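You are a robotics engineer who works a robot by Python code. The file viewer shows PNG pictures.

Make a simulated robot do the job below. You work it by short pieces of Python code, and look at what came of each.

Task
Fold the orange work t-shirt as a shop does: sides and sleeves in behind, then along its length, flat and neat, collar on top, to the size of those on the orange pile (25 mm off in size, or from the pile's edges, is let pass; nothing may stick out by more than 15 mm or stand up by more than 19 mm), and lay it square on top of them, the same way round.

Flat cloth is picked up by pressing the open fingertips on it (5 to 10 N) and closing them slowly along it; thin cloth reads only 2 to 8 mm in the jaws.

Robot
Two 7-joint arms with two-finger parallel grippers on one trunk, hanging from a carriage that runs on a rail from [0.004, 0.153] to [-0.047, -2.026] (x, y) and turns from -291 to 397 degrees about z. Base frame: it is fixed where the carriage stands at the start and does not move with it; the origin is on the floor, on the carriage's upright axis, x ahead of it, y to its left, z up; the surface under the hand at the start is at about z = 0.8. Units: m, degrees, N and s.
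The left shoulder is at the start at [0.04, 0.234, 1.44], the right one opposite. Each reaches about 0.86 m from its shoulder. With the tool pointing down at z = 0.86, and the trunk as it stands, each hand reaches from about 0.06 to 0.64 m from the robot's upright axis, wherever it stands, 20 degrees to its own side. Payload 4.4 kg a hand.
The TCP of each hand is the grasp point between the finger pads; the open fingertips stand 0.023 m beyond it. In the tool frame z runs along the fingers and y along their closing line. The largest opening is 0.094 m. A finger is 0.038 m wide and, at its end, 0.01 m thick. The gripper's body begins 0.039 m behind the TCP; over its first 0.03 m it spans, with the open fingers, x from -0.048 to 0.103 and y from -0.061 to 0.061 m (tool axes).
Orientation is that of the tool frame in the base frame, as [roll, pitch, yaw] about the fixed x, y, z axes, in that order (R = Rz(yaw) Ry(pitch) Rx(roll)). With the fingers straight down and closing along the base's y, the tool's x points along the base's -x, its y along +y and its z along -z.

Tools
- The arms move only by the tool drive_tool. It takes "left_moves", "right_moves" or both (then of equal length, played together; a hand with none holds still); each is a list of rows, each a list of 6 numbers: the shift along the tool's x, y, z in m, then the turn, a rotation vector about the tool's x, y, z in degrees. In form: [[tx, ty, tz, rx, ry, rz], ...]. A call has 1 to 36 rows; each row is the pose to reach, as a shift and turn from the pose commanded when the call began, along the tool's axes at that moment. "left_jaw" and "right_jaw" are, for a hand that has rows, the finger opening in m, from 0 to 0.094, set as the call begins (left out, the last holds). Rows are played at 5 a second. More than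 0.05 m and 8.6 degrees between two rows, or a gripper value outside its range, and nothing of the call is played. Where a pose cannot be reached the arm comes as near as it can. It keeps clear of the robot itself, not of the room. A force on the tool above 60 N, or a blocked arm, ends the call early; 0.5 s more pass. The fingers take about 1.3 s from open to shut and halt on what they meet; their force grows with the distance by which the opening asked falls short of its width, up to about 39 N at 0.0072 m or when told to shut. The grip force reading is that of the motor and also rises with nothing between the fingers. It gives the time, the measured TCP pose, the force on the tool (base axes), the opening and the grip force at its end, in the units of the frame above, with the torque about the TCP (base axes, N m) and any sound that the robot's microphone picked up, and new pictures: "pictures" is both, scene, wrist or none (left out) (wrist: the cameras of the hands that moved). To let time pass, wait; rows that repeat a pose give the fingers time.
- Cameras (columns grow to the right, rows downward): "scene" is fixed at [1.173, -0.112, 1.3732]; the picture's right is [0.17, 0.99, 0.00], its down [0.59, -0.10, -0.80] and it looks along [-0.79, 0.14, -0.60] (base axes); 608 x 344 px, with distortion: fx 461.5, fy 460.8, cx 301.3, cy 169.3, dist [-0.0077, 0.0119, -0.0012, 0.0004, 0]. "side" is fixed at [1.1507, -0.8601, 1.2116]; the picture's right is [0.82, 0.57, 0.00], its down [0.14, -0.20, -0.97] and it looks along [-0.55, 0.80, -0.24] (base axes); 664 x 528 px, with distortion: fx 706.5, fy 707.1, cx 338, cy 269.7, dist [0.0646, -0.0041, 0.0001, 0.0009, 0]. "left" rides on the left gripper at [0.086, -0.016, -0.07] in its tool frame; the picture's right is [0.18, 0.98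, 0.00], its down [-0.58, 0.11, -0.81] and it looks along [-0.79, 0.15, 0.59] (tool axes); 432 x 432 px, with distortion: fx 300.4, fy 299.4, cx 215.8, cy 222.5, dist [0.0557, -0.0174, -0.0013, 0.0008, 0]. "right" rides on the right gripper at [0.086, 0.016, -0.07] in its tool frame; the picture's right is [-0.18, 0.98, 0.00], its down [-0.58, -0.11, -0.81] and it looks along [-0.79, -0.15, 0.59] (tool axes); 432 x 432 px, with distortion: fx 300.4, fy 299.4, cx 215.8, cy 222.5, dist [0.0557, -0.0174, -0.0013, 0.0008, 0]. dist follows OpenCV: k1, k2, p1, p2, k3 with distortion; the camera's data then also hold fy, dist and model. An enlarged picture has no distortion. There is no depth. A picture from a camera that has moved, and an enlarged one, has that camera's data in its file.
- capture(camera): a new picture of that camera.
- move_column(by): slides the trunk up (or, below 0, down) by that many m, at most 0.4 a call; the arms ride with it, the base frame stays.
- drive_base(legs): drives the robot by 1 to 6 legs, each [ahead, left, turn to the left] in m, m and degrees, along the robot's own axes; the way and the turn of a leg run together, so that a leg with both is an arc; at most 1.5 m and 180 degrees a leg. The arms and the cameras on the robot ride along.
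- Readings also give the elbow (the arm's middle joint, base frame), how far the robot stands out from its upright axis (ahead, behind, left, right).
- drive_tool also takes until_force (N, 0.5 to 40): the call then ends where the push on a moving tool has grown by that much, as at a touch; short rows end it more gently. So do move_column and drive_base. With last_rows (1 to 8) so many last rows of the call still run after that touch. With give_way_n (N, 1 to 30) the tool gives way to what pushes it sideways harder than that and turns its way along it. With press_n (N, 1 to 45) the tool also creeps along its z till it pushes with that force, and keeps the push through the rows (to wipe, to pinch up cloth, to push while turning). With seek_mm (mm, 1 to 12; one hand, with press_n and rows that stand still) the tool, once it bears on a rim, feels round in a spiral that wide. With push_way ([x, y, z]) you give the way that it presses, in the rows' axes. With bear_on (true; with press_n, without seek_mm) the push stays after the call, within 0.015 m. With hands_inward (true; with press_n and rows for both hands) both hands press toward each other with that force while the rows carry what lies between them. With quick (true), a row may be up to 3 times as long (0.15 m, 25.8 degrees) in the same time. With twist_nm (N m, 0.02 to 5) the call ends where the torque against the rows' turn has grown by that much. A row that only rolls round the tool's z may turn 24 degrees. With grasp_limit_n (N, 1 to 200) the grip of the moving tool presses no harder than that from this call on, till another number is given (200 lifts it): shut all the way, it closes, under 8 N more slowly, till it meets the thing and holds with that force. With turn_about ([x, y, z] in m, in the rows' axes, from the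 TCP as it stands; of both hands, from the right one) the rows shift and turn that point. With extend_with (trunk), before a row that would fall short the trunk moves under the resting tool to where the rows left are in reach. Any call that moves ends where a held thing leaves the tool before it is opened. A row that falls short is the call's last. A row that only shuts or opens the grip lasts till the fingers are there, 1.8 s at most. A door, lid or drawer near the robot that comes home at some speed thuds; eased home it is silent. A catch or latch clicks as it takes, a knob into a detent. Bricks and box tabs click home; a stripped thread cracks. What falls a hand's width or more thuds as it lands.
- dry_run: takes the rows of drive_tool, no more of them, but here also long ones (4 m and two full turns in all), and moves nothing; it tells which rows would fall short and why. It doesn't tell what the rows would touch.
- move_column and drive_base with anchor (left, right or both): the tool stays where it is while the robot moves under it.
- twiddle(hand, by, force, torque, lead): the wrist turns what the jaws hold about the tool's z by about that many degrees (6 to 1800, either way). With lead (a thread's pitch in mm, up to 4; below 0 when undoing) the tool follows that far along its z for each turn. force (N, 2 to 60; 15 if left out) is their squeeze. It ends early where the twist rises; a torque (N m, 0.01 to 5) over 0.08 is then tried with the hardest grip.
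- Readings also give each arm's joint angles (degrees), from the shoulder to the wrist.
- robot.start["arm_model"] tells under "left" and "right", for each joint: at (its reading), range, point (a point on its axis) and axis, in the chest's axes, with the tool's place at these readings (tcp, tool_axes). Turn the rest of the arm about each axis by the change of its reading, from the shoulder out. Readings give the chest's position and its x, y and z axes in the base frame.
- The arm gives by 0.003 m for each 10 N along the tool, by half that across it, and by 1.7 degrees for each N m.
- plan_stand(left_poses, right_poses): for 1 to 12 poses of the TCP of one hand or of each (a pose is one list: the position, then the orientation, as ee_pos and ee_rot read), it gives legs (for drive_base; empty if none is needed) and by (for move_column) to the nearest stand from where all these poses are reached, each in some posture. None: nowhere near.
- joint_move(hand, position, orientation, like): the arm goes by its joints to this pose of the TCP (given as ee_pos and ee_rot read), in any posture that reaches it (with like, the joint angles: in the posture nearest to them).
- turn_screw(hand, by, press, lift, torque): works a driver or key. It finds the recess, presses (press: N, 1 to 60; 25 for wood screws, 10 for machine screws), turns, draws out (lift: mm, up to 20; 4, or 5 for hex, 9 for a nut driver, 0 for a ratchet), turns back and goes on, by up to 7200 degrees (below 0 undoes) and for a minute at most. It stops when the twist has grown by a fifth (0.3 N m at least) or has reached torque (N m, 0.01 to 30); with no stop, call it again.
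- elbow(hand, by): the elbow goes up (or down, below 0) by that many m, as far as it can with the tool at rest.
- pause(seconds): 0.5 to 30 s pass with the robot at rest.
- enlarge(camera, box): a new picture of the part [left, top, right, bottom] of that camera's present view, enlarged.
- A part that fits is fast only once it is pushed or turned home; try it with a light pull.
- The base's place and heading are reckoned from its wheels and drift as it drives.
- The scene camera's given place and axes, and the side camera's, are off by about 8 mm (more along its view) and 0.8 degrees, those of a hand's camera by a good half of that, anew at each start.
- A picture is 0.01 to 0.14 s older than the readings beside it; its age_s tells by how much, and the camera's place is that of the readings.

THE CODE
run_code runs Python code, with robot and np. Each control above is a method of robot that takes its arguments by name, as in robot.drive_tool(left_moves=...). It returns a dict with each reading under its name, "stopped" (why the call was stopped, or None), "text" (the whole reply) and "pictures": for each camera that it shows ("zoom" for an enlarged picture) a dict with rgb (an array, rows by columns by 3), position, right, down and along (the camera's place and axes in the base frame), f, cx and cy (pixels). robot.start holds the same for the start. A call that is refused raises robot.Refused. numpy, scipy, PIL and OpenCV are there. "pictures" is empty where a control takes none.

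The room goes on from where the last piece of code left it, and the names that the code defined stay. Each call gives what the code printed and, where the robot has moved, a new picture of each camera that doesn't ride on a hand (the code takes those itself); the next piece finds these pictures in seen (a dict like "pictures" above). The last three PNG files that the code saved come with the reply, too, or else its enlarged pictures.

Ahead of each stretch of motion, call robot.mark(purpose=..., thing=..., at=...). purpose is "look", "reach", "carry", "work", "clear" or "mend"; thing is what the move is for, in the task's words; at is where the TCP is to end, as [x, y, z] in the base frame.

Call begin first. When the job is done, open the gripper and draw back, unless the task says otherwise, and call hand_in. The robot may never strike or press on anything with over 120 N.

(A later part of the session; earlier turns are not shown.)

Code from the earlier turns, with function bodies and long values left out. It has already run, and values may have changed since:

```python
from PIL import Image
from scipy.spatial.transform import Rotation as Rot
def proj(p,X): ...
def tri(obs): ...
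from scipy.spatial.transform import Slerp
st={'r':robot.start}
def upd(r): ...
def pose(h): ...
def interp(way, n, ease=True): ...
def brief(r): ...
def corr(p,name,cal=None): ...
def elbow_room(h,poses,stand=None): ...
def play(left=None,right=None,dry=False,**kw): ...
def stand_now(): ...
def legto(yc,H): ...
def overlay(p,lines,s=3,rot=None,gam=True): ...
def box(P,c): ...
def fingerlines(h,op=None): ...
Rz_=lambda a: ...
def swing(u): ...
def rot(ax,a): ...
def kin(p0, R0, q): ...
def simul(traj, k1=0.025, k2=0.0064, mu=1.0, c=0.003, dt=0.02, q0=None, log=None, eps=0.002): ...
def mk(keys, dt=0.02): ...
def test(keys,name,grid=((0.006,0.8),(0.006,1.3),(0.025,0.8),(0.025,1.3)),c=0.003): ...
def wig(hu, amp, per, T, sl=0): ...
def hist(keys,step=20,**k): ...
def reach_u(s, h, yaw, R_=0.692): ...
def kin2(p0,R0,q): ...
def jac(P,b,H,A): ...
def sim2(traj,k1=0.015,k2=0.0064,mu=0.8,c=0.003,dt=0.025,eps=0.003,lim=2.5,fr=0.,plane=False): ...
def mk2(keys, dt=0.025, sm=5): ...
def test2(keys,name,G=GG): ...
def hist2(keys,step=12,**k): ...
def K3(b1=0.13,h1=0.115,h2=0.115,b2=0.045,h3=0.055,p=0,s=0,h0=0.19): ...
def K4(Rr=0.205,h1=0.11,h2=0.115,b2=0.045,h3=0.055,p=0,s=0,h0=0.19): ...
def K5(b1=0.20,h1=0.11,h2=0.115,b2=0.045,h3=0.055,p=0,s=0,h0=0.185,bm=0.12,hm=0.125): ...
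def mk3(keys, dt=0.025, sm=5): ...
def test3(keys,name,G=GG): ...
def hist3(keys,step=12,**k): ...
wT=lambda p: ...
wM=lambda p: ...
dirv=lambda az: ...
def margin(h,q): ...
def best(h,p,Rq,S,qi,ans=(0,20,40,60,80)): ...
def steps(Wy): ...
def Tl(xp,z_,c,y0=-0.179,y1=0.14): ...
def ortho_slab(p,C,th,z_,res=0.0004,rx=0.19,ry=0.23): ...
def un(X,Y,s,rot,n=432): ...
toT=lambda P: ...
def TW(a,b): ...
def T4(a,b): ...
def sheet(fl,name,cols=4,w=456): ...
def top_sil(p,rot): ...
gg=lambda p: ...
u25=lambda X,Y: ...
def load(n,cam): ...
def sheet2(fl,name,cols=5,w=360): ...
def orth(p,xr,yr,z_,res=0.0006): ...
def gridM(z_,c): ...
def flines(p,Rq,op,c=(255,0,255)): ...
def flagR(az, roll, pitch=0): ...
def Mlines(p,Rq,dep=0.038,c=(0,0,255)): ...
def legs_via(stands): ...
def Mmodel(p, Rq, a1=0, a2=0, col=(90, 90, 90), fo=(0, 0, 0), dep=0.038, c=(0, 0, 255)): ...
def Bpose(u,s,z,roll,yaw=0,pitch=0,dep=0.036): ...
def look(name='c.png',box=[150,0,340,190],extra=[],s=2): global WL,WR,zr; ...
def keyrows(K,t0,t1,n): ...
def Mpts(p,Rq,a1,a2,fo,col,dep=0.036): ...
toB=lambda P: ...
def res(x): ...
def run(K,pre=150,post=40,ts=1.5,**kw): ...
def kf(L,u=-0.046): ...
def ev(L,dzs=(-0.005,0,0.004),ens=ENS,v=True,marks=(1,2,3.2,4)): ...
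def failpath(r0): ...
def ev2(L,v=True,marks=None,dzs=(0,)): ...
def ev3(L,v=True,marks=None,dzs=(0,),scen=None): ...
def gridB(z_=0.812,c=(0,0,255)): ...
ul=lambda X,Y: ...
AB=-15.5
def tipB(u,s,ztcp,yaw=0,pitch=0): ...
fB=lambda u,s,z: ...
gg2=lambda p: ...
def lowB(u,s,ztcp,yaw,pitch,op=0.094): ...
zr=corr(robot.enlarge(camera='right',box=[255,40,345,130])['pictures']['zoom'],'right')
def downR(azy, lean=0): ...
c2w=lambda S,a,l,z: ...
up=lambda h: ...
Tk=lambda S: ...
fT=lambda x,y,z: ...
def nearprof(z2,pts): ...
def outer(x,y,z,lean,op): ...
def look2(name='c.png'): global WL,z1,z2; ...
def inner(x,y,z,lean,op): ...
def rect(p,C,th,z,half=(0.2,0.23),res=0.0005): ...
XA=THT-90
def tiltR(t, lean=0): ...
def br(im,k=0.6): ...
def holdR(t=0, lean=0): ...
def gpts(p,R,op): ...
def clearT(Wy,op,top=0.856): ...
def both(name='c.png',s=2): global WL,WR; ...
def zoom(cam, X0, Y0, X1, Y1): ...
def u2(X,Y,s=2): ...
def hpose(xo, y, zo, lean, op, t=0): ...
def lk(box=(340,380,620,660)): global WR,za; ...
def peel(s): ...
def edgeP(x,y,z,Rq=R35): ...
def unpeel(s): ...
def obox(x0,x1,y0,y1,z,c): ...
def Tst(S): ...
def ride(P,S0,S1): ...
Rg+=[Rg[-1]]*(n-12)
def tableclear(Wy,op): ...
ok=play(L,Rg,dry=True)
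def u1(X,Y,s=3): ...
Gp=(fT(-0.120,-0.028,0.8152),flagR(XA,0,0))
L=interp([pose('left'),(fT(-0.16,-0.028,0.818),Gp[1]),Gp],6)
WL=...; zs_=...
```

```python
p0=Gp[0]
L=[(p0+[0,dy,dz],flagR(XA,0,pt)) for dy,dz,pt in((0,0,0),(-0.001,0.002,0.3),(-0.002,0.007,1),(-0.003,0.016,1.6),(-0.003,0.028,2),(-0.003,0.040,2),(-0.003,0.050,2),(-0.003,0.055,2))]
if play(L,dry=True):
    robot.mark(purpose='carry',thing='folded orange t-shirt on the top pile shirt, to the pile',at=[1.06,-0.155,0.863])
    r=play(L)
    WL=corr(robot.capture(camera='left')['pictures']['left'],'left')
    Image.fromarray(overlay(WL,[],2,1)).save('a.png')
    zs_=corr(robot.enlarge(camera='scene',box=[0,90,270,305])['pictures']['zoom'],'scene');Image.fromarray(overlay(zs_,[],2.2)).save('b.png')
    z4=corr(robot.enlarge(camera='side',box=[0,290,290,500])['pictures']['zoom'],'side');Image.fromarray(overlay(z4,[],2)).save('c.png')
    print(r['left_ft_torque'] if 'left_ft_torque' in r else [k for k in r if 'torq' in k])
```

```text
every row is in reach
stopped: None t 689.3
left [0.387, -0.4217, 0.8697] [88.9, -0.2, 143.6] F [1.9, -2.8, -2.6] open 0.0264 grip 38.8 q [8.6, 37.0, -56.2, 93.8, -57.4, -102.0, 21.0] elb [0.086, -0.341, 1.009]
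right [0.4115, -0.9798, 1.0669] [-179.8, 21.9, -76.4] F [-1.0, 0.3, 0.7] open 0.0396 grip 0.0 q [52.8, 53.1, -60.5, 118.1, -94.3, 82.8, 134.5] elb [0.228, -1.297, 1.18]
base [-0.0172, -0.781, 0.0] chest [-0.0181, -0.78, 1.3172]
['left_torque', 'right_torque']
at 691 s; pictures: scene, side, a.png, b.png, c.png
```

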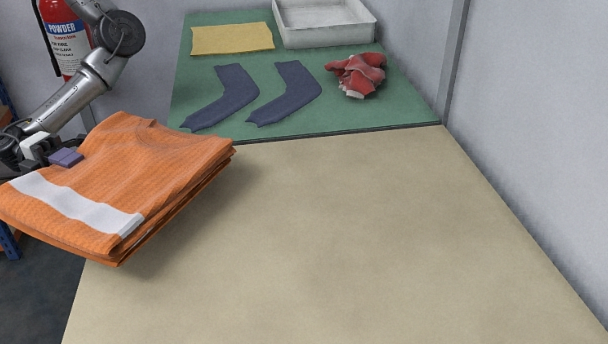

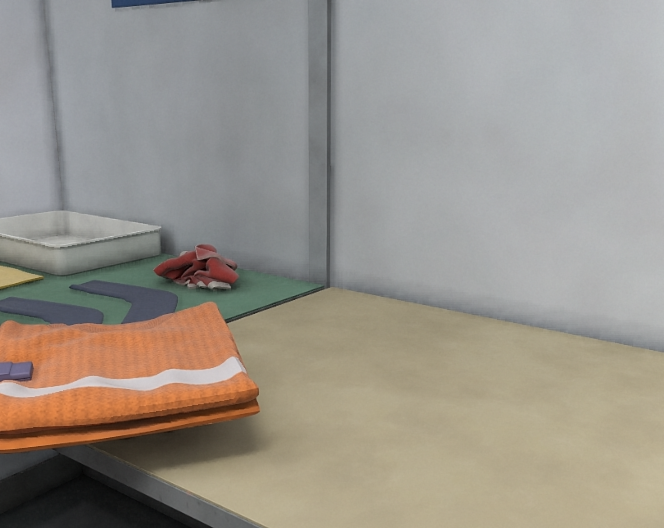

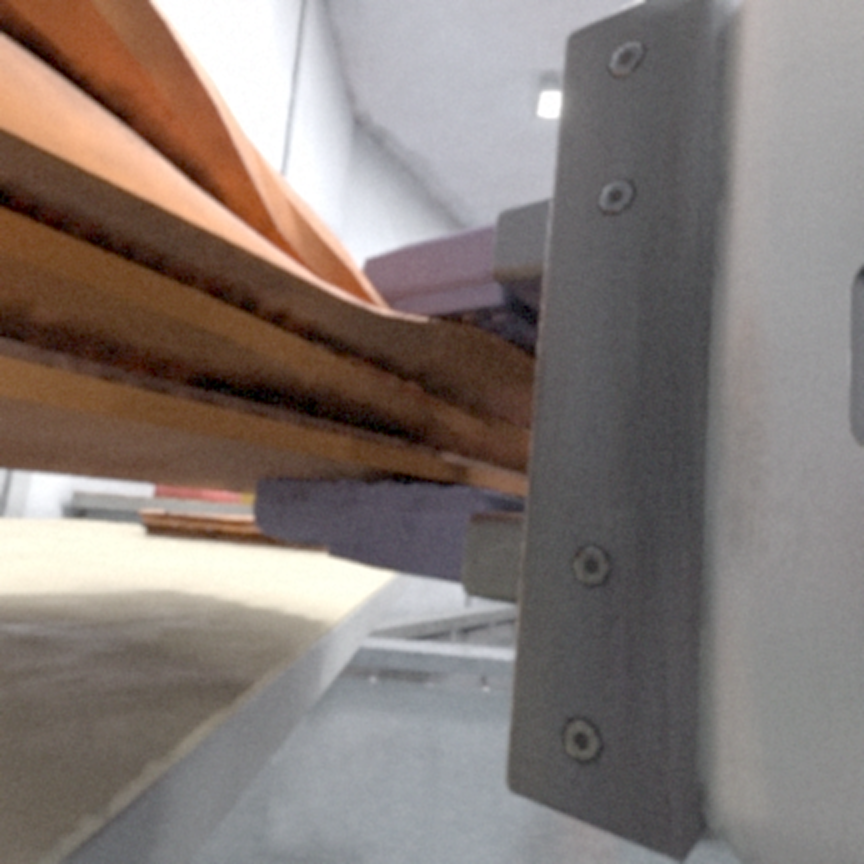

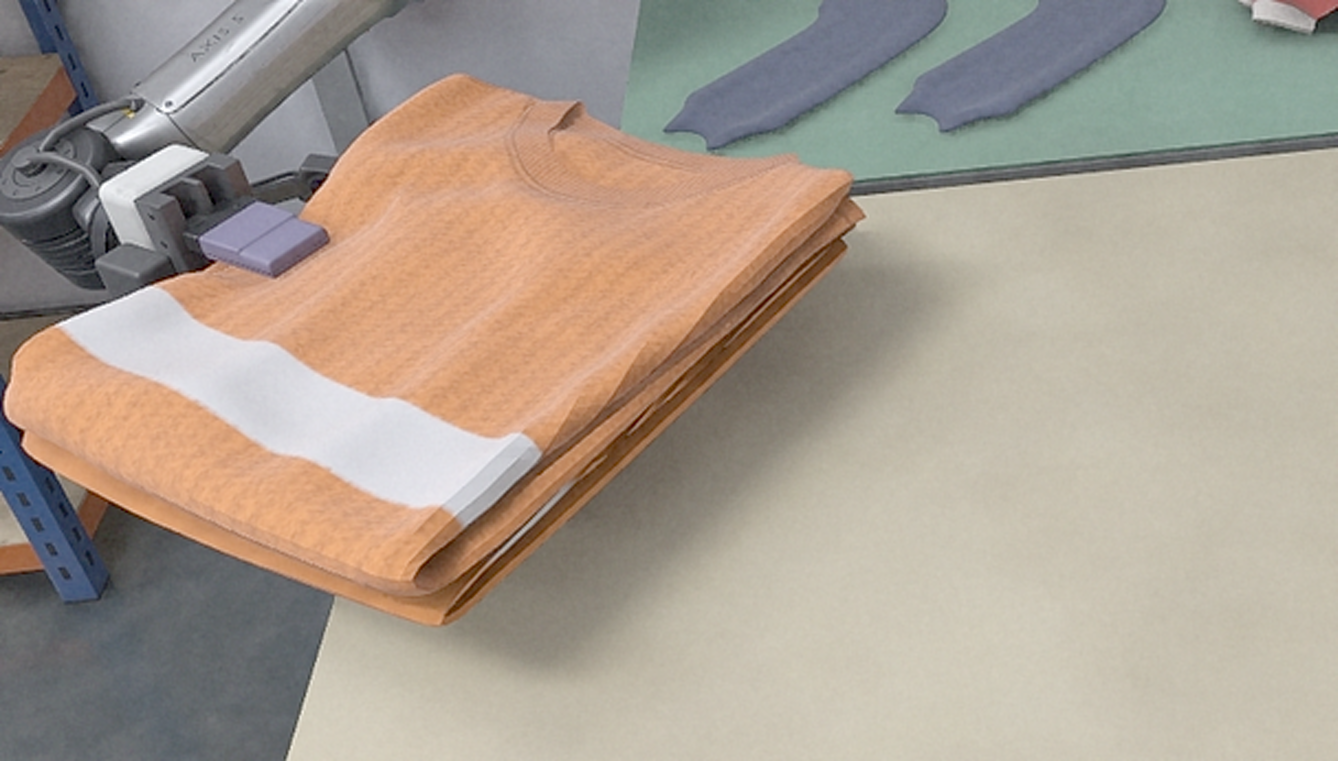

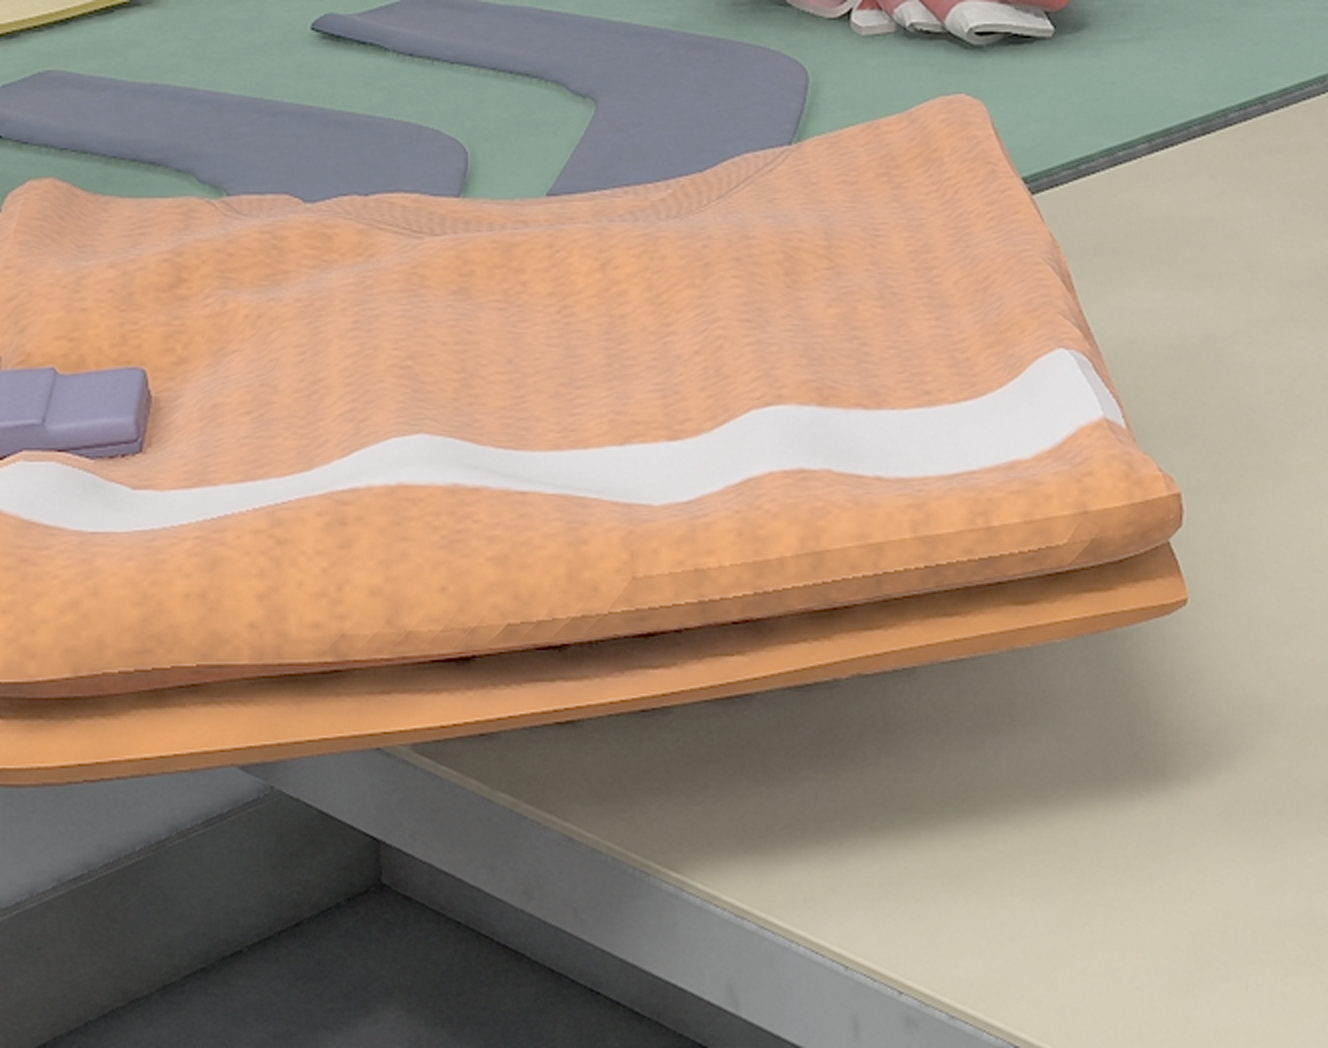

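```python
pl,Rl=pose('left')
for nm,a,b in(('T fold far',(444,623),(1187,601)),('shoulder far',(852,176),(985,108)),('collar seam far',(800,165),(797,146)),('collar seam near',(532,100),(216,202))):
    Xq,er=tri([(zs_,(np.array(a)+.5)/2.2-.5),(z4,(np.array(b)+.5)/2-.5)]);print(nm,toT(Xq),Rl.inv().apply(Xq-pl).round(4),er)
print(r['left_torque'])
S1=stand_now();Sm=(-0.38,-25,S1[2]);S2=(-0.17,-80,S1[2])
Pup=(pl+[0,0,0.04],flagR(XA,0,2))
for A_,B_ in((S1,Sm),(Sm,S2)):
    for t in np.linspace(0,1,5):
        S=tuple(np.array(A_)*(1-t)+np.array(B_)*t)
        f=lambda p:ride((np.array(p),Rl),S1,S)[0].round(3)
        print(np.round(S[:2],2),'tcp',f(Pup[0]),'Tfar',f(fT(0.14,0.18,0.9))[:2],f(fT(0.14,-0.18,0.9))[:2],'Lelb',f(r['left_elbow']),'Relb',f(r['right_elbow']),'Rtcp',f(r['right_ee_pos'])[:2])
print([ (k,v) for k,v in r.items() if 'stands' in k or 'out' in k])
```

```text
T fold far [ 0.1374 -0.1817  0.867 ] [-0.1514 -0.0072  0.2598] [array([-0., -0.]), array([0., 0.])]
shoulder far [0.1411 0.1303 0.9049] [0.1608 0.0295 0.2642] [array([0.6, 2. ]), array([-2. , -3.3])]
collar seam far [0.0848 0.1572 0.886 ] [0.1876 0.0117 0.2076] [array([-0.3, -0.9]), array([0.9, 1.5])]
collar seam near [-0.0937  0.1383  0.893 ] [0.1688 0.0221 0.0292] [array([0.4, 1.2]), array([-1.4, -2.4])]
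[-0.36, 0.05, 0.34]
[-0.78  0.06] tcp [ 0.387 -0.422  0.91 ] Tfar [ 0.373 -0.086] [ 0.663 -0.299] Lelb [ 0.086 -0.341  1.009] Relb [ 0.228 -1.297  1.18 ] Rtcp [ 0.412 -0.98 ]
[-0.68 -6.2 ] tcp [ 0.426 -0.368  0.91 ] Tfar [ 0.449 -0.032] [ 0.714 -0.276] Lelb [ 0.136 -0.255  1.009] Relb [ 0.172 -1.221  1.18 ] Rtcp [ 0.389 -0.925]
[ -0.58 -12.47] tcp [ 0.46  -0.318  0.91 ] Tfar [0.519 0.013] [ 0.756 -0.258] Lelb [ 0.183 -0.174  1.009] Relb [ 0.115 -1.138  1.18 ] Rtcp [ 0.363 -0.868]
[ -0.48 -18.73] tcp [ 0.488 -0.271  0.91 ] Tfar [0.583 0.051] [ 0.789 -0.244] Lelb [ 0.229 -0.098  1.009] Relb [ 0.055 -1.049  1.18 ] Rtcp [ 0.331 -0.807]
[ -0.38 -25.  ] tcp [ 0.51  -0.227  0.91 ] Tfar [0.64  0.083] [ 0.812 -0.233] Lelb [ 0.272 -0.026  1.009] Relb [-0.005 -0.952  1.18 ] Rtcp [ 0.296 -0.743]
[ -0.38 -25.  ] tcp [ 0.51  -0.227  0.91 ] Tfar [0.64  0.083] [ 0.812 -0.233] Lelb [ 0.272 -0.026  1.009] Relb [-0.005 -0.952  1.18 ] Rtcp [ 0.296 -0.743]
[ -0.33 -38.75] tcp [ 0.533 -0.302  0.91 ] Tfar [ 0.733 -0.032] [ 0.825 -0.38 ] Lelb [ 0.349 -0.051  1.009] Relb [-0.14  -0.884  1.18 ] Rtcp [ 0.202 -0.752]
[ -0.28 -52.5 ] tcp [ 0.525 -0.379  0.91 ] Tfar [ 0.783 -0.164] [ 0.79  -0.524] Lelb [ 0.406 -0.091  1.009] Relb [-0.267 -0.784  1.18 ] Rtcp [ 0.096 -0.737]
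[ -0.22 -66.25] tcp [ 0.486 -0.449  0.91 ] Tfar [ 0.788 -0.302] [ 0.709 -0.653] Lelb [ 0.439 -0.141  1.009] Relb [-0.379 -0.655  1.18 ] Rtcp [-0.015 -0.696]
[ -0.17 -80.  ] tcp [ 0.419 -0.507  0.91 ] Tfar [ 0.748 -0.436] [ 0.588 -0.758] Lelb [ 0.447 -0.197  1.009] Relb [-0.47  -0.501  1.18 ] Rtcp [-0.126 -0.627]
[("left joints allow a turn about the tool's z of", [200.0, -160.0]), ('stands out', [0.5, 0.09, 0.52, 0.6])]
at 691 s; pictures: none, as the robot has not moved
```

```python
pl,Rl=pose('left')
P1=(np.array([0.475,-0.365,0.92]),flagR(35,0,2))
L=interp([(pl,flagR(XA,0,2)),(pl+[0.012,0.008,0.03],flagR(XA-2,0,2)),P1],10)
print(steps([(pl,Rl)]+L),elbow_room('left',L,S1),ride(P1,S1,Sm)[0])
if play(L,dry=True):
    r=play(L)
    if not r['stopped'] and r['left_opening']>0.024:
        r=upd(robot.drive_base(legs=[legto(-0.38,-25)]));brief(r)
```

```text
(np.float64(0.0158), np.float64(2.84)) reach max 0.522, elbow y max -0.265, z min 0.941 [ 0.61375792 -0.21284857  0.92      ]
every row is in reach
stopped: None t 695.5
left [0.4737, -0.3655, 0.9213] [87.9, -0.2, 124.9] F [0.3, -2.4, -1.1] open 0.0264 grip 38.9 q [15.3, 48.5, -55.6, 94.9, -54.6, -78.2, 23.8] elb [0.109, -0.282, 1.064]
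right [0.4114, -0.9798, 1.0669] [-179.8, 21.9, -76.4] F [-0.2, 0.2, -0.1] open 0.0396 grip 0.0 q [52.8, 53.1, -60.5, 118.1, -94.3, 82.8, 134.5] elb [0.229, -1.297, 1.18]
base [-0.0172, -0.781, 0.0] chest [-0.0182, -0.7801, 1.3172]
stopped: None t 707.0
left [0.6145, -0.2368, 0.9212] [87.9, -0.2, 99.0] F [-0.5, -2.3, -0.7] open 0.0264 grip 38.9 q [15.3, 48.4, -55.6, 94.8, -54.7, -78.3, 23.8] elb [0.323, -0.001, 1.064]
right [0.2891, -0.7611, 1.067] [-179.8, 21.8, -102.4] F [1.7, 0.3, -0.3] open 0.0396 grip 0.1 q [52.8, 53.1, -60.5, 118.1, -94.3, 82.8, 134.5] elb [-0.014, -0.966, 1.18]
base [-0.0098, -0.394, -25.8] chest [-0.0095, -0.3931, 1.3172]
at 707 s; pictures: scene, side
```

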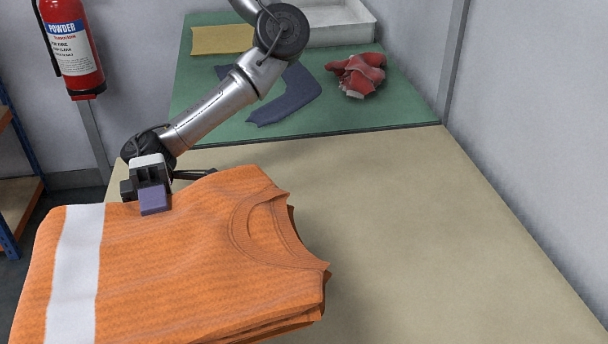

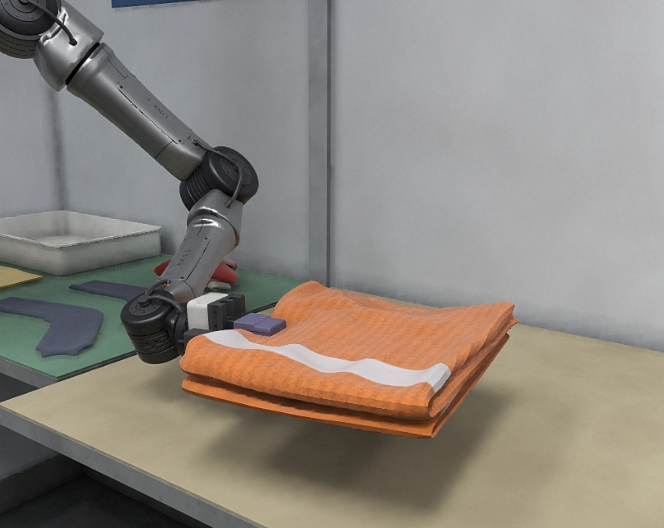

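```python
pl,Rl=pose('left')
def inhand(x,y,z): # T frame (z above T's top) -> world, for the present grip
    p,R=pose('left');return p+R.apply([y+0.028,z+0.0187-0.0133,x+0.1195])
def hbox(x0,x1,y0,y1,z,c): return box([inhand(x0,y0,z),inhand(x1,y0,z),inhand(x1,y1,z),inhand(x0,y1,z)],c)
z4=corr(robot.enlarge(camera='side',box=[170,260,530,460])['pictures']['zoom'],'side')
Image.fromarray(overlay(z4,hbox(-0.135,0.142,-0.179,0.179,-0.0187,(0,255,0))+hbox(-0.135,0.142,-0.179,0.14,0.04,(0,0,255)),2.6)).save('a.png')
Sm=stand_now()
P2=(np.array([0.795,-0.135,0.925]),flagR(-15.5,0,2))
L=interp([(pl,flagR(9,0,2)),P2],12)
print(steps([(pl,Rl)]+L),elbow_room('left',L,Sm),elbow_room('left',[P2],(-0.17,-80,Sm[2])))
ok=play(L,dry=True)
```

```text
(np.float64(0.022), np.float64(2.61)) reach max 0.655, elbow y max 0.014, z min 0.942 reach max 0.573, elbow y max 0.075, z min 0.952
every row is in reach
at 710 s; pictures: scene, side, a.png
```

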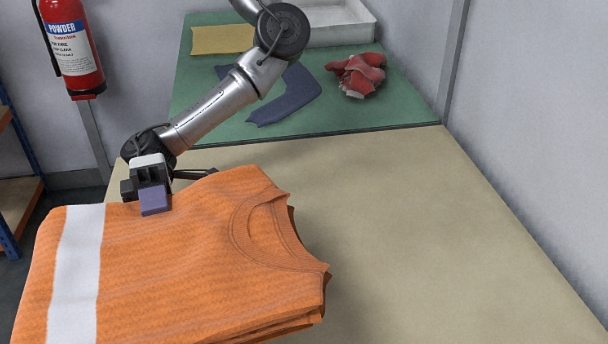

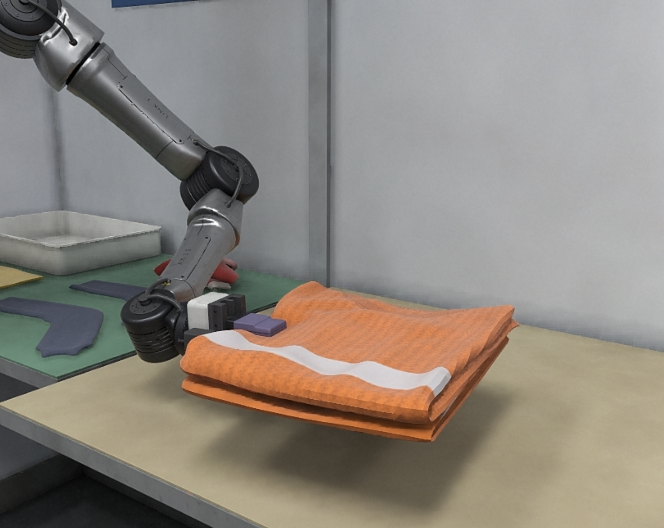

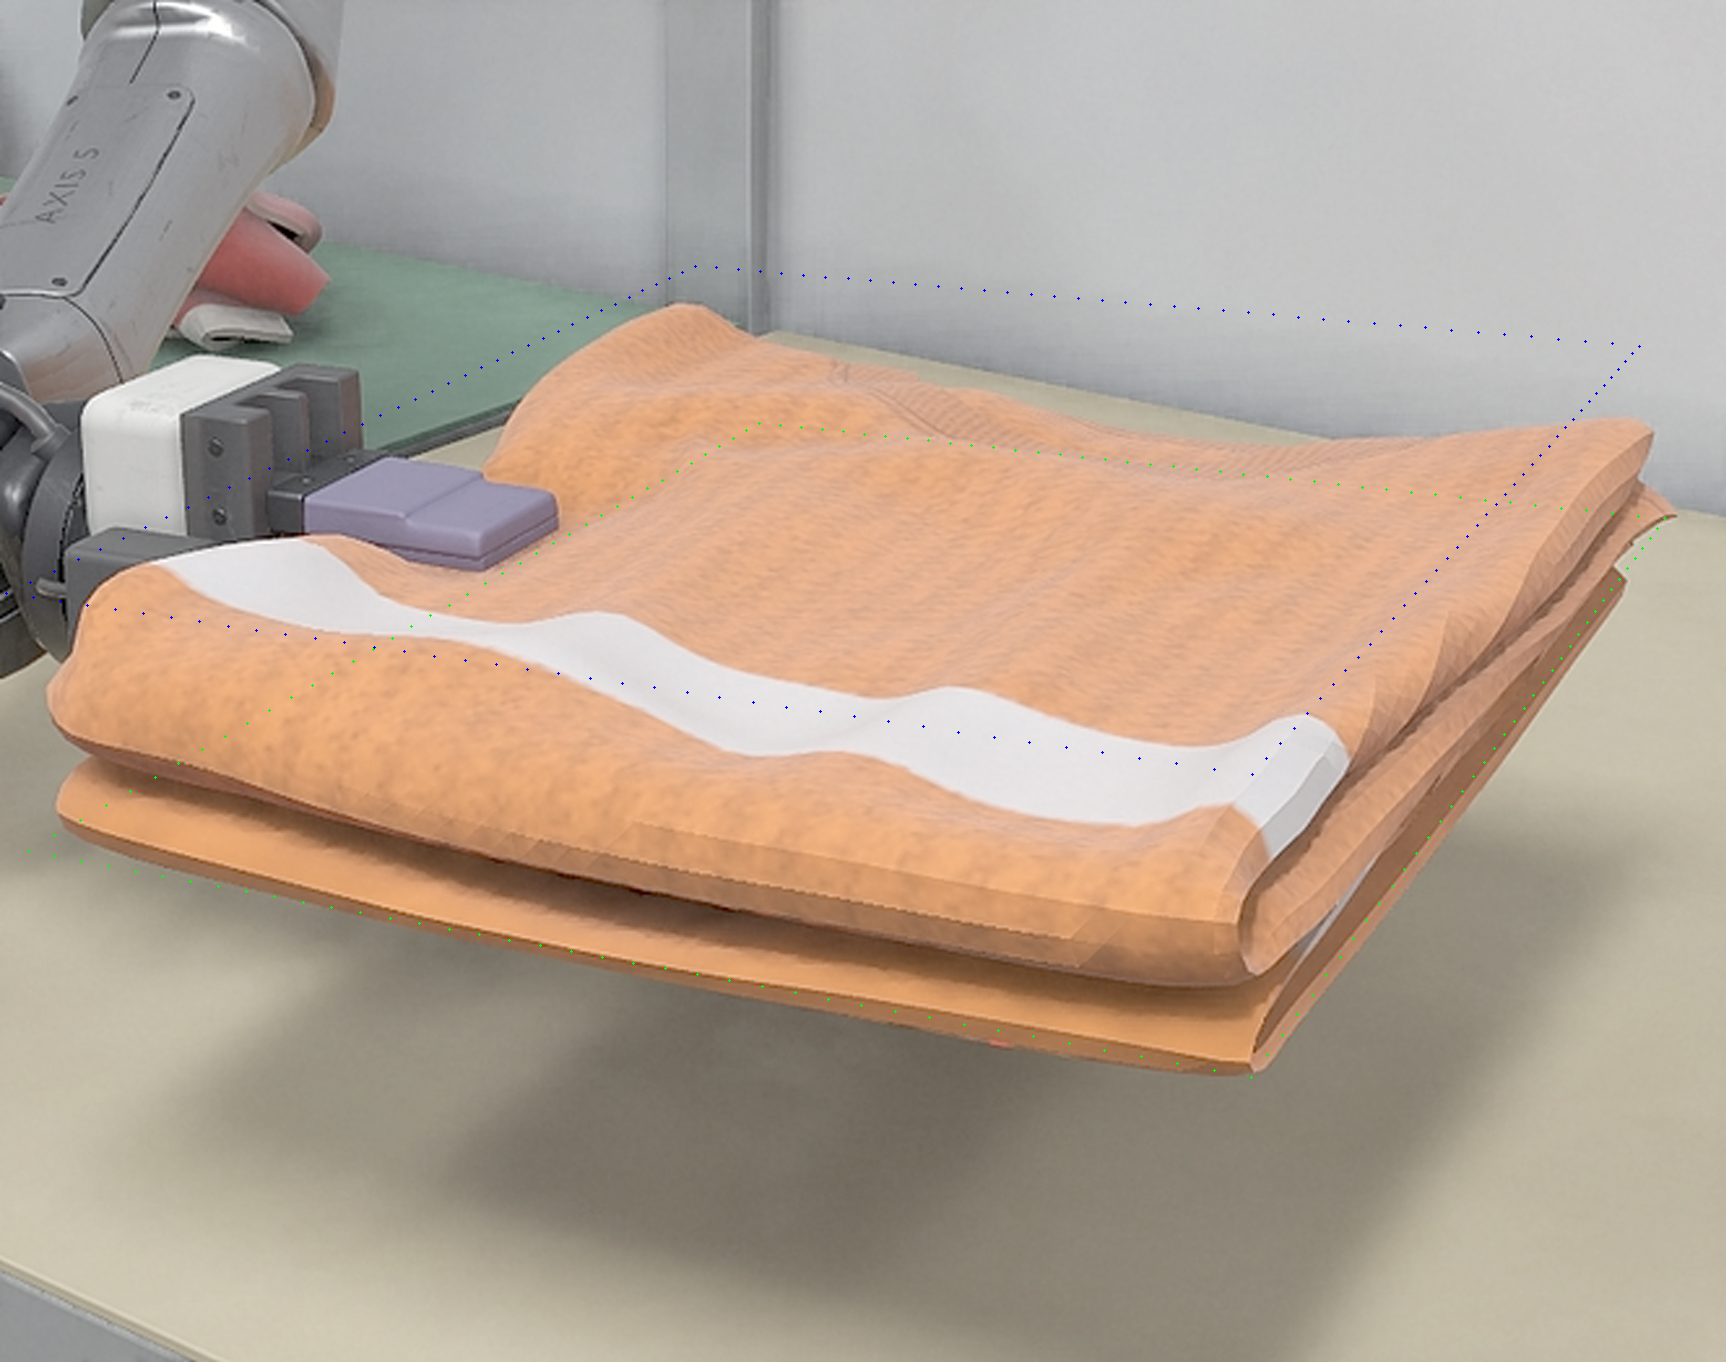

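```python
if ok:
    r=play(L)
    if not r['stopped']:
        r=upd(robot.drive_base(legs=[legto(-0.17,-80)],anchor='left'));brief(r)
        print(r['text'][:400])
        z4=corr(robot.enlarge(camera='side',box=[330,250,664,480])['pictures']['zoom'],'side')
        Image.fromarray(overlay(z4,hbox(-0.135,0.142,-0.179,0.179,-0.0187,(0,255,0)),2)).save('a.png')
```

```text
stopped: None t 715.1
left [0.7949, -0.1337, 0.9243] [88.7, 0.0, 74.4] F [-0.9, -3.0, -1.2] open 0.0264 grip 38.9 q [33.7, 52.1, -63.3, 52.8, -92.0, -37.2, 79.9] elb [0.3869, -0.015, 1.115]
right [0.2889, -0.7604, 1.0669] [-179.8, 21.9, -102.4] F [1.1, -0.8, -0.3] open 0.0396 grip 0.1 q [52.8, 53.1, -60.5, 118.1, -94.3, 82.8, 134.5] elb [-0.0151, -0.965, 1.18]
base [-0.0098, -0.3936, -25.8] chest [-0.0096, -0.3925, 1.3172]
stopped: None t 723.7
left [0.7959, -0.158, 0.9247] [88.8, 0.0, 73.0] F [-3.1, -1.3, -1.6] open 0.0264 grip 39.4 q [-25.2, 83.1, -62.5, 81.5, -28.6, -88.3, 89.1] elb [0.596, -0.108, 1.245]
right [-0.1392, -0.6274, 1.0669] [-179.8, 21.9, -158.1] F [-0.2, 0.4, 0.1] open 0.0396 grip 0.1 q [52.8, 53.1, -60.5, 118.1, -94.3, 82.8, 134.5] elb [-0.48, -0.492, 1.18]
base [-0.0045, -0.1759, -81.5] chest [-0.0037, -0.1734, 1.317]
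time_s: 723.7
left_ee_pos: [0.7959, -0.158, 0.9247]
left_ee_rot: [88.8, 0.0, 73.0]
left_ft_force: [-3.1, -1.3, -1.6]
left_torque: [-0.16, 0.28, 0.29]
left_opening: 0.0264
left_grasp_force: 39.4
left_joint angles: [-25.2, 83.1, -62.5, 81.5, -28.6, -88.3, 89.1]
left_elbow: [0.596, -0.108, 1.245]
right_ee_pos: [-0.1392, -0.6274, 1.0669]
right_ee_rot: [-179.8, 21.9, -158.1]
right_ft_force: [-0.2, 0.4,
at 724 s; pictures: scene, side, a.png
```

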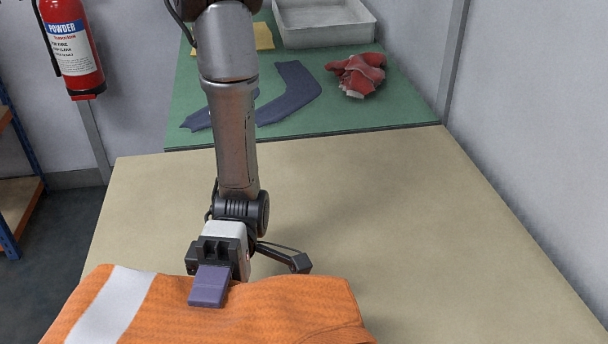

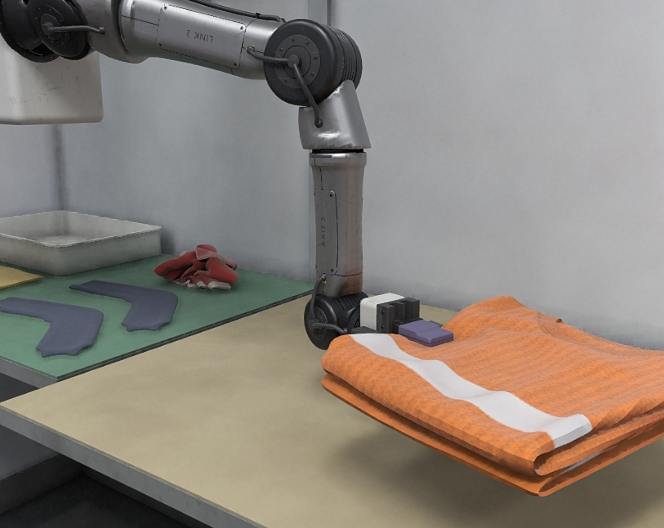

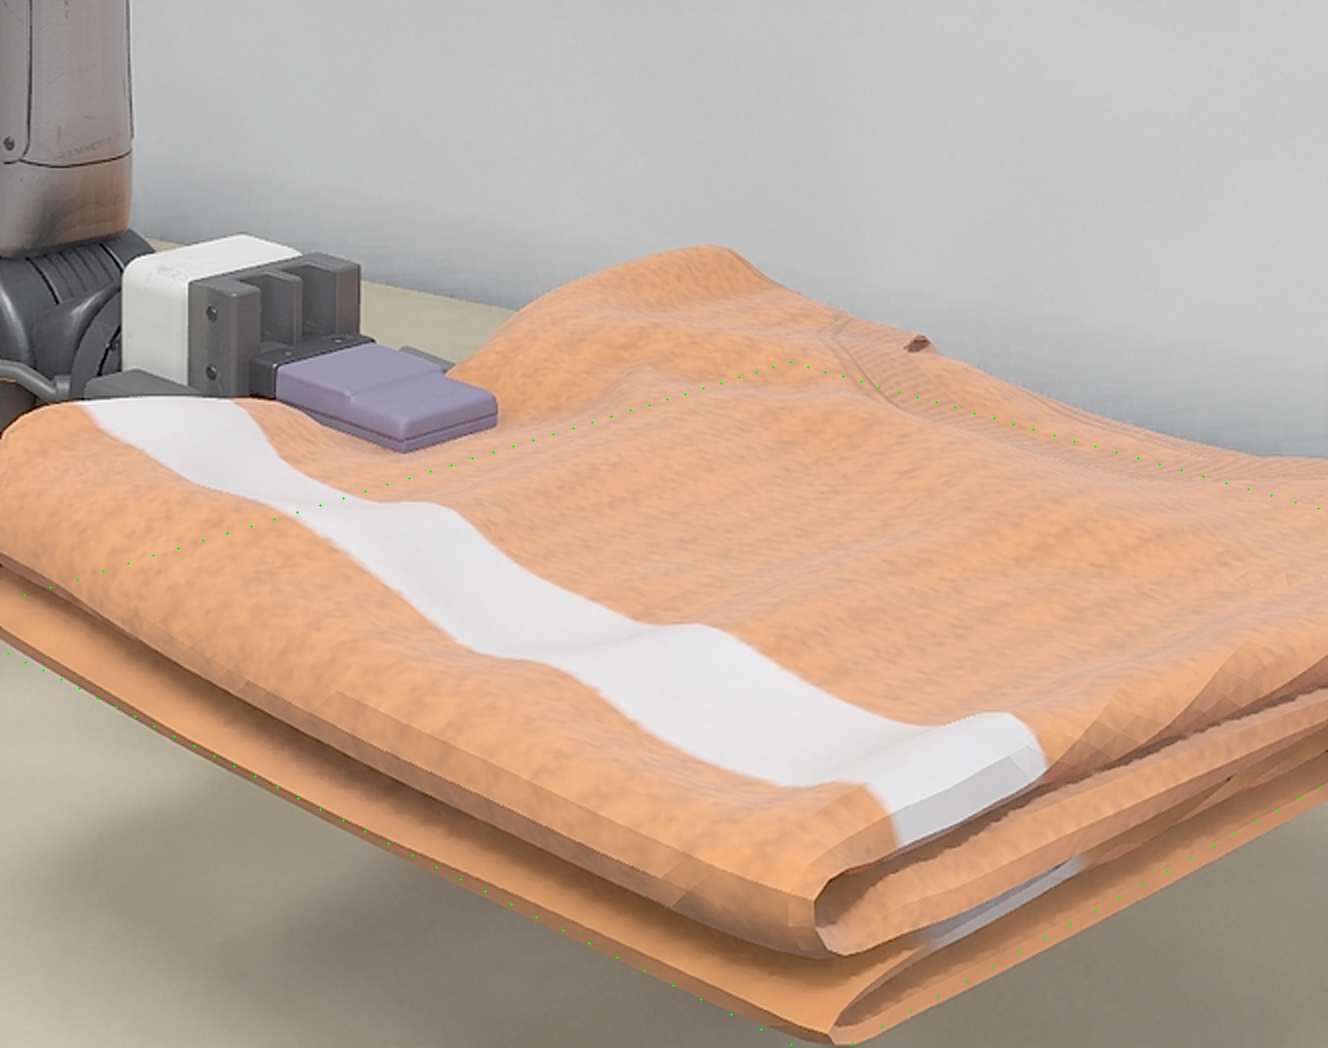

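```python
pl,Rl=pose('left');pr,Rr=pose('right');S2=stand_now()
P3=(fB(-0.185,-0.028,0.925-0.8187),flagR(AB,0,2));print(P3[0])
Rw=Rot.from_euler('z',(27+180)-(XA-90),degrees=True)*holdR(32,0);print(Rw.apply([1,0,0]),Rw.apply([0,0,1]))
PW=(np.array([0.36,-0.56,1.03]),Rw)
n=15
L=interp([(pl,flagR(-17,0,2)),P3],n);Rg=interp([(pr,Rr),(np.array([0.1,-0.65,1.05]),Slerp([0,1],Rot.concatenate([Rr,Rw]))(0.5)),PW],n)
print(steps([(pl,Rl)]+L),steps([(pr,Rr)]+Rg),elbow_room('left',L,S2),elbow_room('right',Rg,S2),elbow_room('right',[PW],(S2[0],S2[1],1.005)))
if play(L,Rg,dry=True):
    r=play(L,Rg,right_jaw=0.094)
    both()
```

```text
[ 0.89524569 -0.10754255  0.1063    ]
[-0.75561639 -0.38500578 -0.52991926] [ 0.47216152  0.24057831 -0.8480481 ]
(np.float64(0.0707), np.float64(0.8)) (np.float64(0.0439), np.float64(1.03)) reach max 1.322, elbow y max 0.042, z min 0.697 reach max 0.640, elbow y max -0.309, z min 0.985 reach max 0.643, elbow y max -0.319, z min 0.956
left hand would fall short: row 4, 5, 6, 7, 8, 9, 10, 11, 12, 13, 14, 15 (row 4: the arm is stretched; short by 0.021 m and 0.0 degrees; no clear posture reaches the last pose from here; with extend_with the robot looks for a place from which the rows are in reach)
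at 726 s; pictures: scene, side
```

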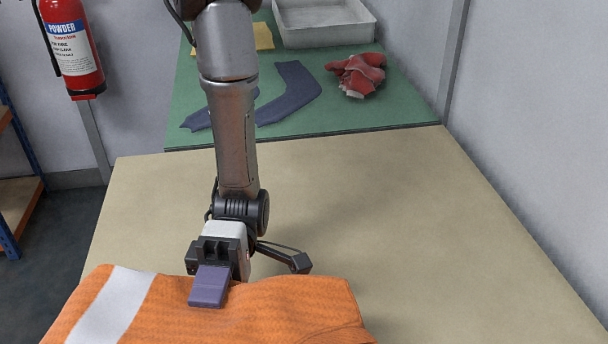

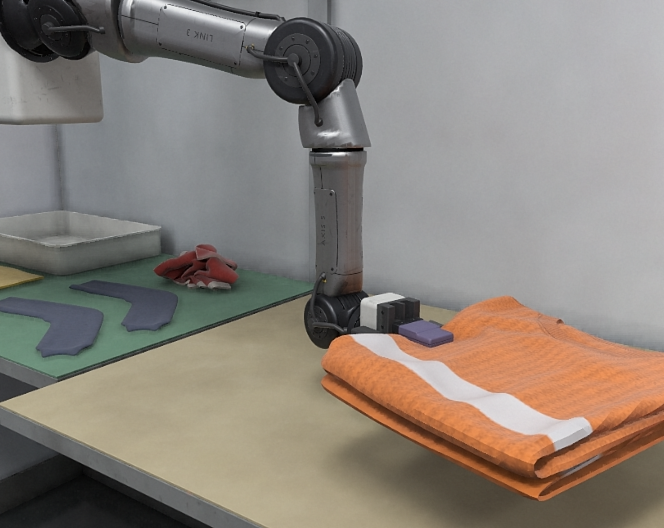

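```python
P3=(fB(-0.185,-0.028,0.925),flagR(AB,0,2));print(P3[0]);assert abs(P3[0][2]-0.925)<1e-6
L=interp([(pl,flagR(-17,0,2)),P3],n)
print(steps([(pl,Rl)]+L),elbow_room('left',L,S2))
if play(L,Rg,dry=True):
    r=play(L,Rg,right_jaw=0.094)
    if not r['stopped']:
        r=upd(robot.move_column(by=-0.16,anchor='both'));brief(r)
    WL=corr(robot.capture(camera='left')['pictures']['left'],'left');WR=corr(robot.capture(camera='right')['pictures']['right'],'right')
    Image.fromarray(np.hstack([overlay(WL,[],2,1),overlay(WR,[],2,2)])).save('c.png')
```

```text
[ 0.89524569 -0.10754255  0.925     ]
(np.float64(0.0095), np.float64(0.8)) reach max 0.653, elbow y max 0.059, z min 0.952
every row is in reach
stopped: None t 731.5
left [0.8951, -0.1075, 0.9246] [89.0, -0.1, 74.4] F [-2.4, -1.3, -1.9] open 0.0264 grip 38.7 q [-24.7, 76.6, -62.4, 54.4, -32.4, -69.7, 100.2] elb [0.583, -0.093, 1.208]
right [0.36, -0.5597, 1.0296] [-179.9, 31.7, -153.0] F [0.9, -1.2, -0.5] open 0.0936 grip 0.1 q [59.5, -19.7, -73.1, 59.2, -109.6, 70.8, 141.4] elb [-0.033, -0.521, 1.151]
base [-0.0044, -0.1759, -81.5] chest [-0.0039, -0.1734, 1.317]
stopped: None t 734.4
left [0.8945, -0.1078, 0.9248] [88.7, -0.2, 74.4] F [-3.6, -2.0, -2.2] open 0.0264 grip 39.2 q [-34.9, 103.8, -72.9, 82.3, -18.6, -78.6, 113.3] elb [0.607, -0.166, 1.203]
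right [0.3598, -0.5598, 1.0307] [-179.8, 31.8, -153.0] F [0.8, -1.2, -1.0] open 0.0936 grip 0.0 q [72.6, -20.8, -64.6, 65.9, -103.7, 82.5, 150.8] elb [-0.024, -0.549, 1.07]
base [-0.0044, -0.1759, -81.5] chest [-0.0039, -0.1735, 1.1584]
at 735 s; pictures: scene, side, c.png
```

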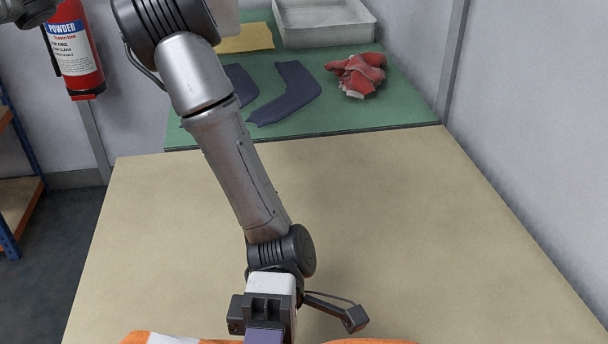

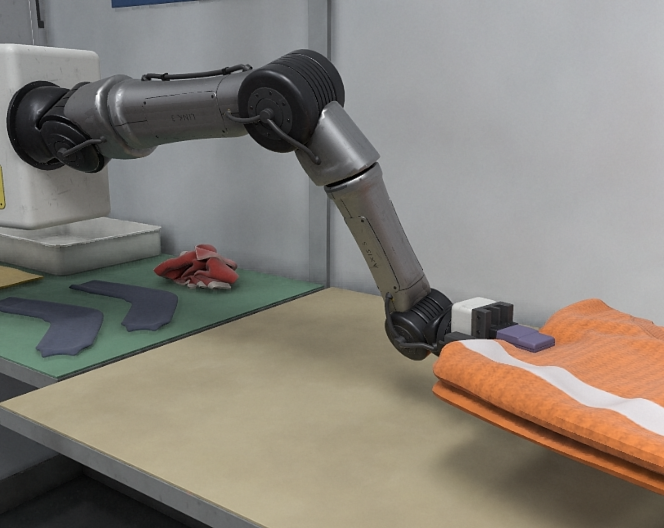

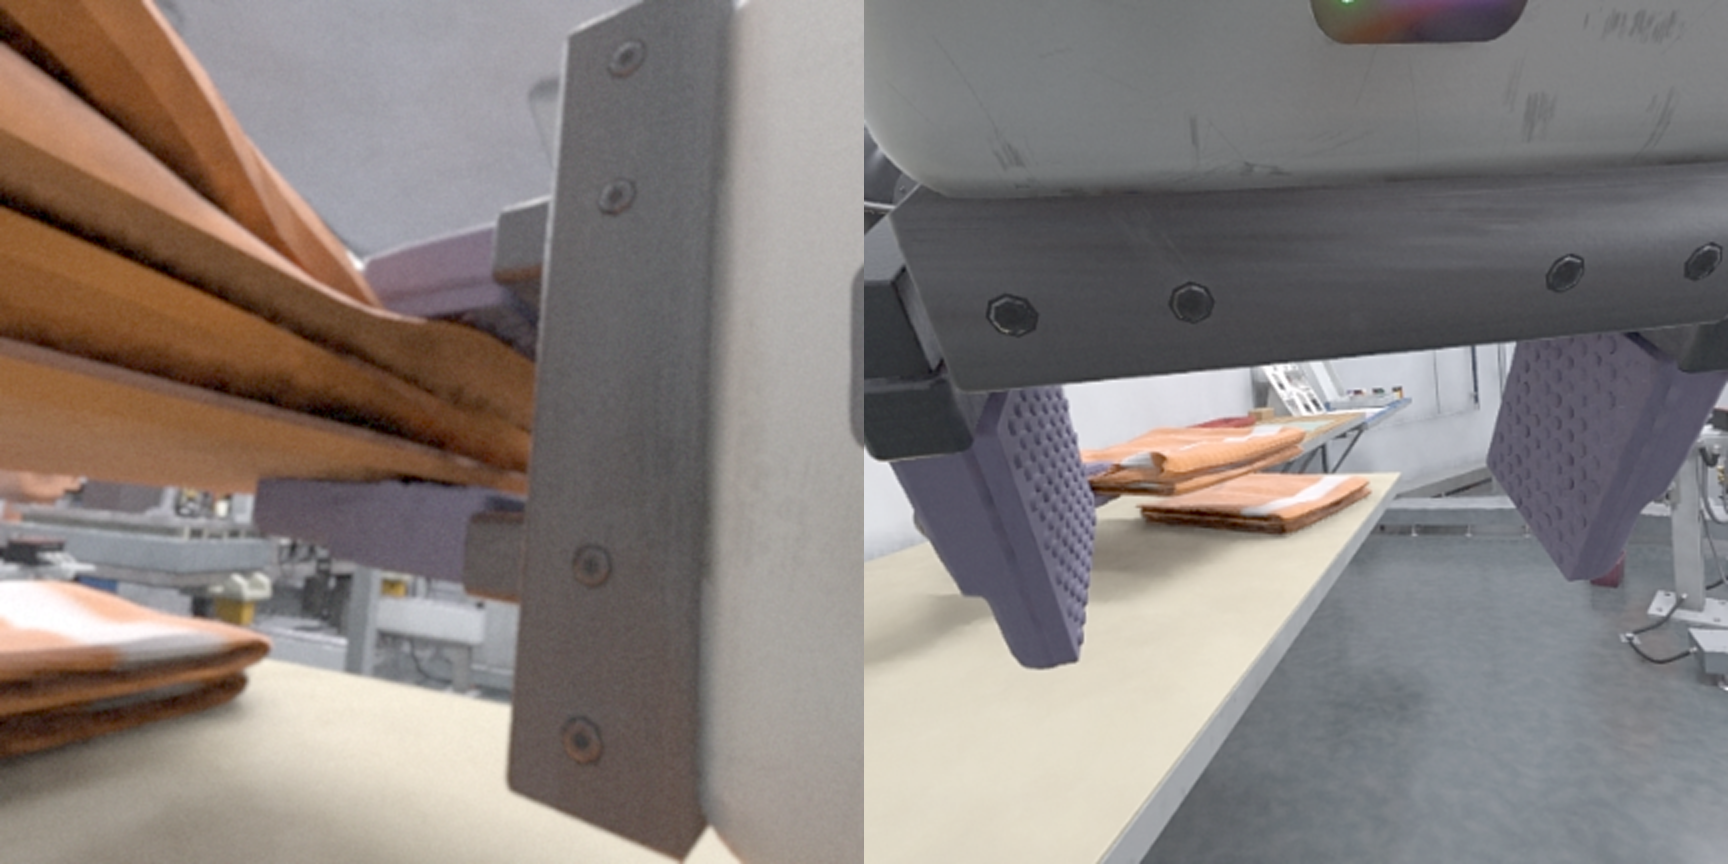

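```python
r=upd(robot.move_column(by=float(1.005-st['r']['chest position'][2]),anchor='both'));brief(r)
def bbox_(u0,u1_,s0,s1,z,c): return box([fB(u0,s0,z),fB(u1_,s0,z),fB(u1_,s1,z),fB(u0,s1,z)],c)
def lookF(lr=[],ll=[],boxr=(215,370,525,600),name='c.png'):
    global WL,zr
    WL=corr(robot.capture(camera='left')['pictures']['left'],'left');zr=zoom('right',*boxr)
    Image.fromarray(np.hstack([overlay(WL,ll,2,1),overlay(zr,lr,2,2)])).save(name)
ln=bbox_(0.017,0.294,-0.179,0.179,0.828,(0,255,0))+bbox_(0.025,0.302,-0.179,0.179,0.809,(0,0,255))+hbox(-0.135,0.142,-0.179,0.179,-0.0093,(255,0,255))
lookF(ln,ln)
```

```text
stopped: None t 739.5
left [0.8947, -0.1078, 0.925] [88.8, -0.1, 74.4] F [-2.5, -2.9, -1.4] open 0.0264 grip 38.8 q [-33.6, 123.2, -88.1, 94.0, -19.0, -75.9, 129.1] elb [0.575, -0.23, 1.1521]
right [0.3599, -0.5597, 1.0305] [-179.8, 31.8, -153.0] F [0.7, -2.2, -1.6] open 0.0936 grip 0.0 q [92.0, -23.6, -58.7, 57.7, -90.5, 88.4, 153.0] elb [-0.009, -0.55, 1.031]
base [-0.0044, -0.1759, -81.5] chest [-0.004, -0.1734, 1.0031]
at 740 s; pictures: scene, side, c.png
```

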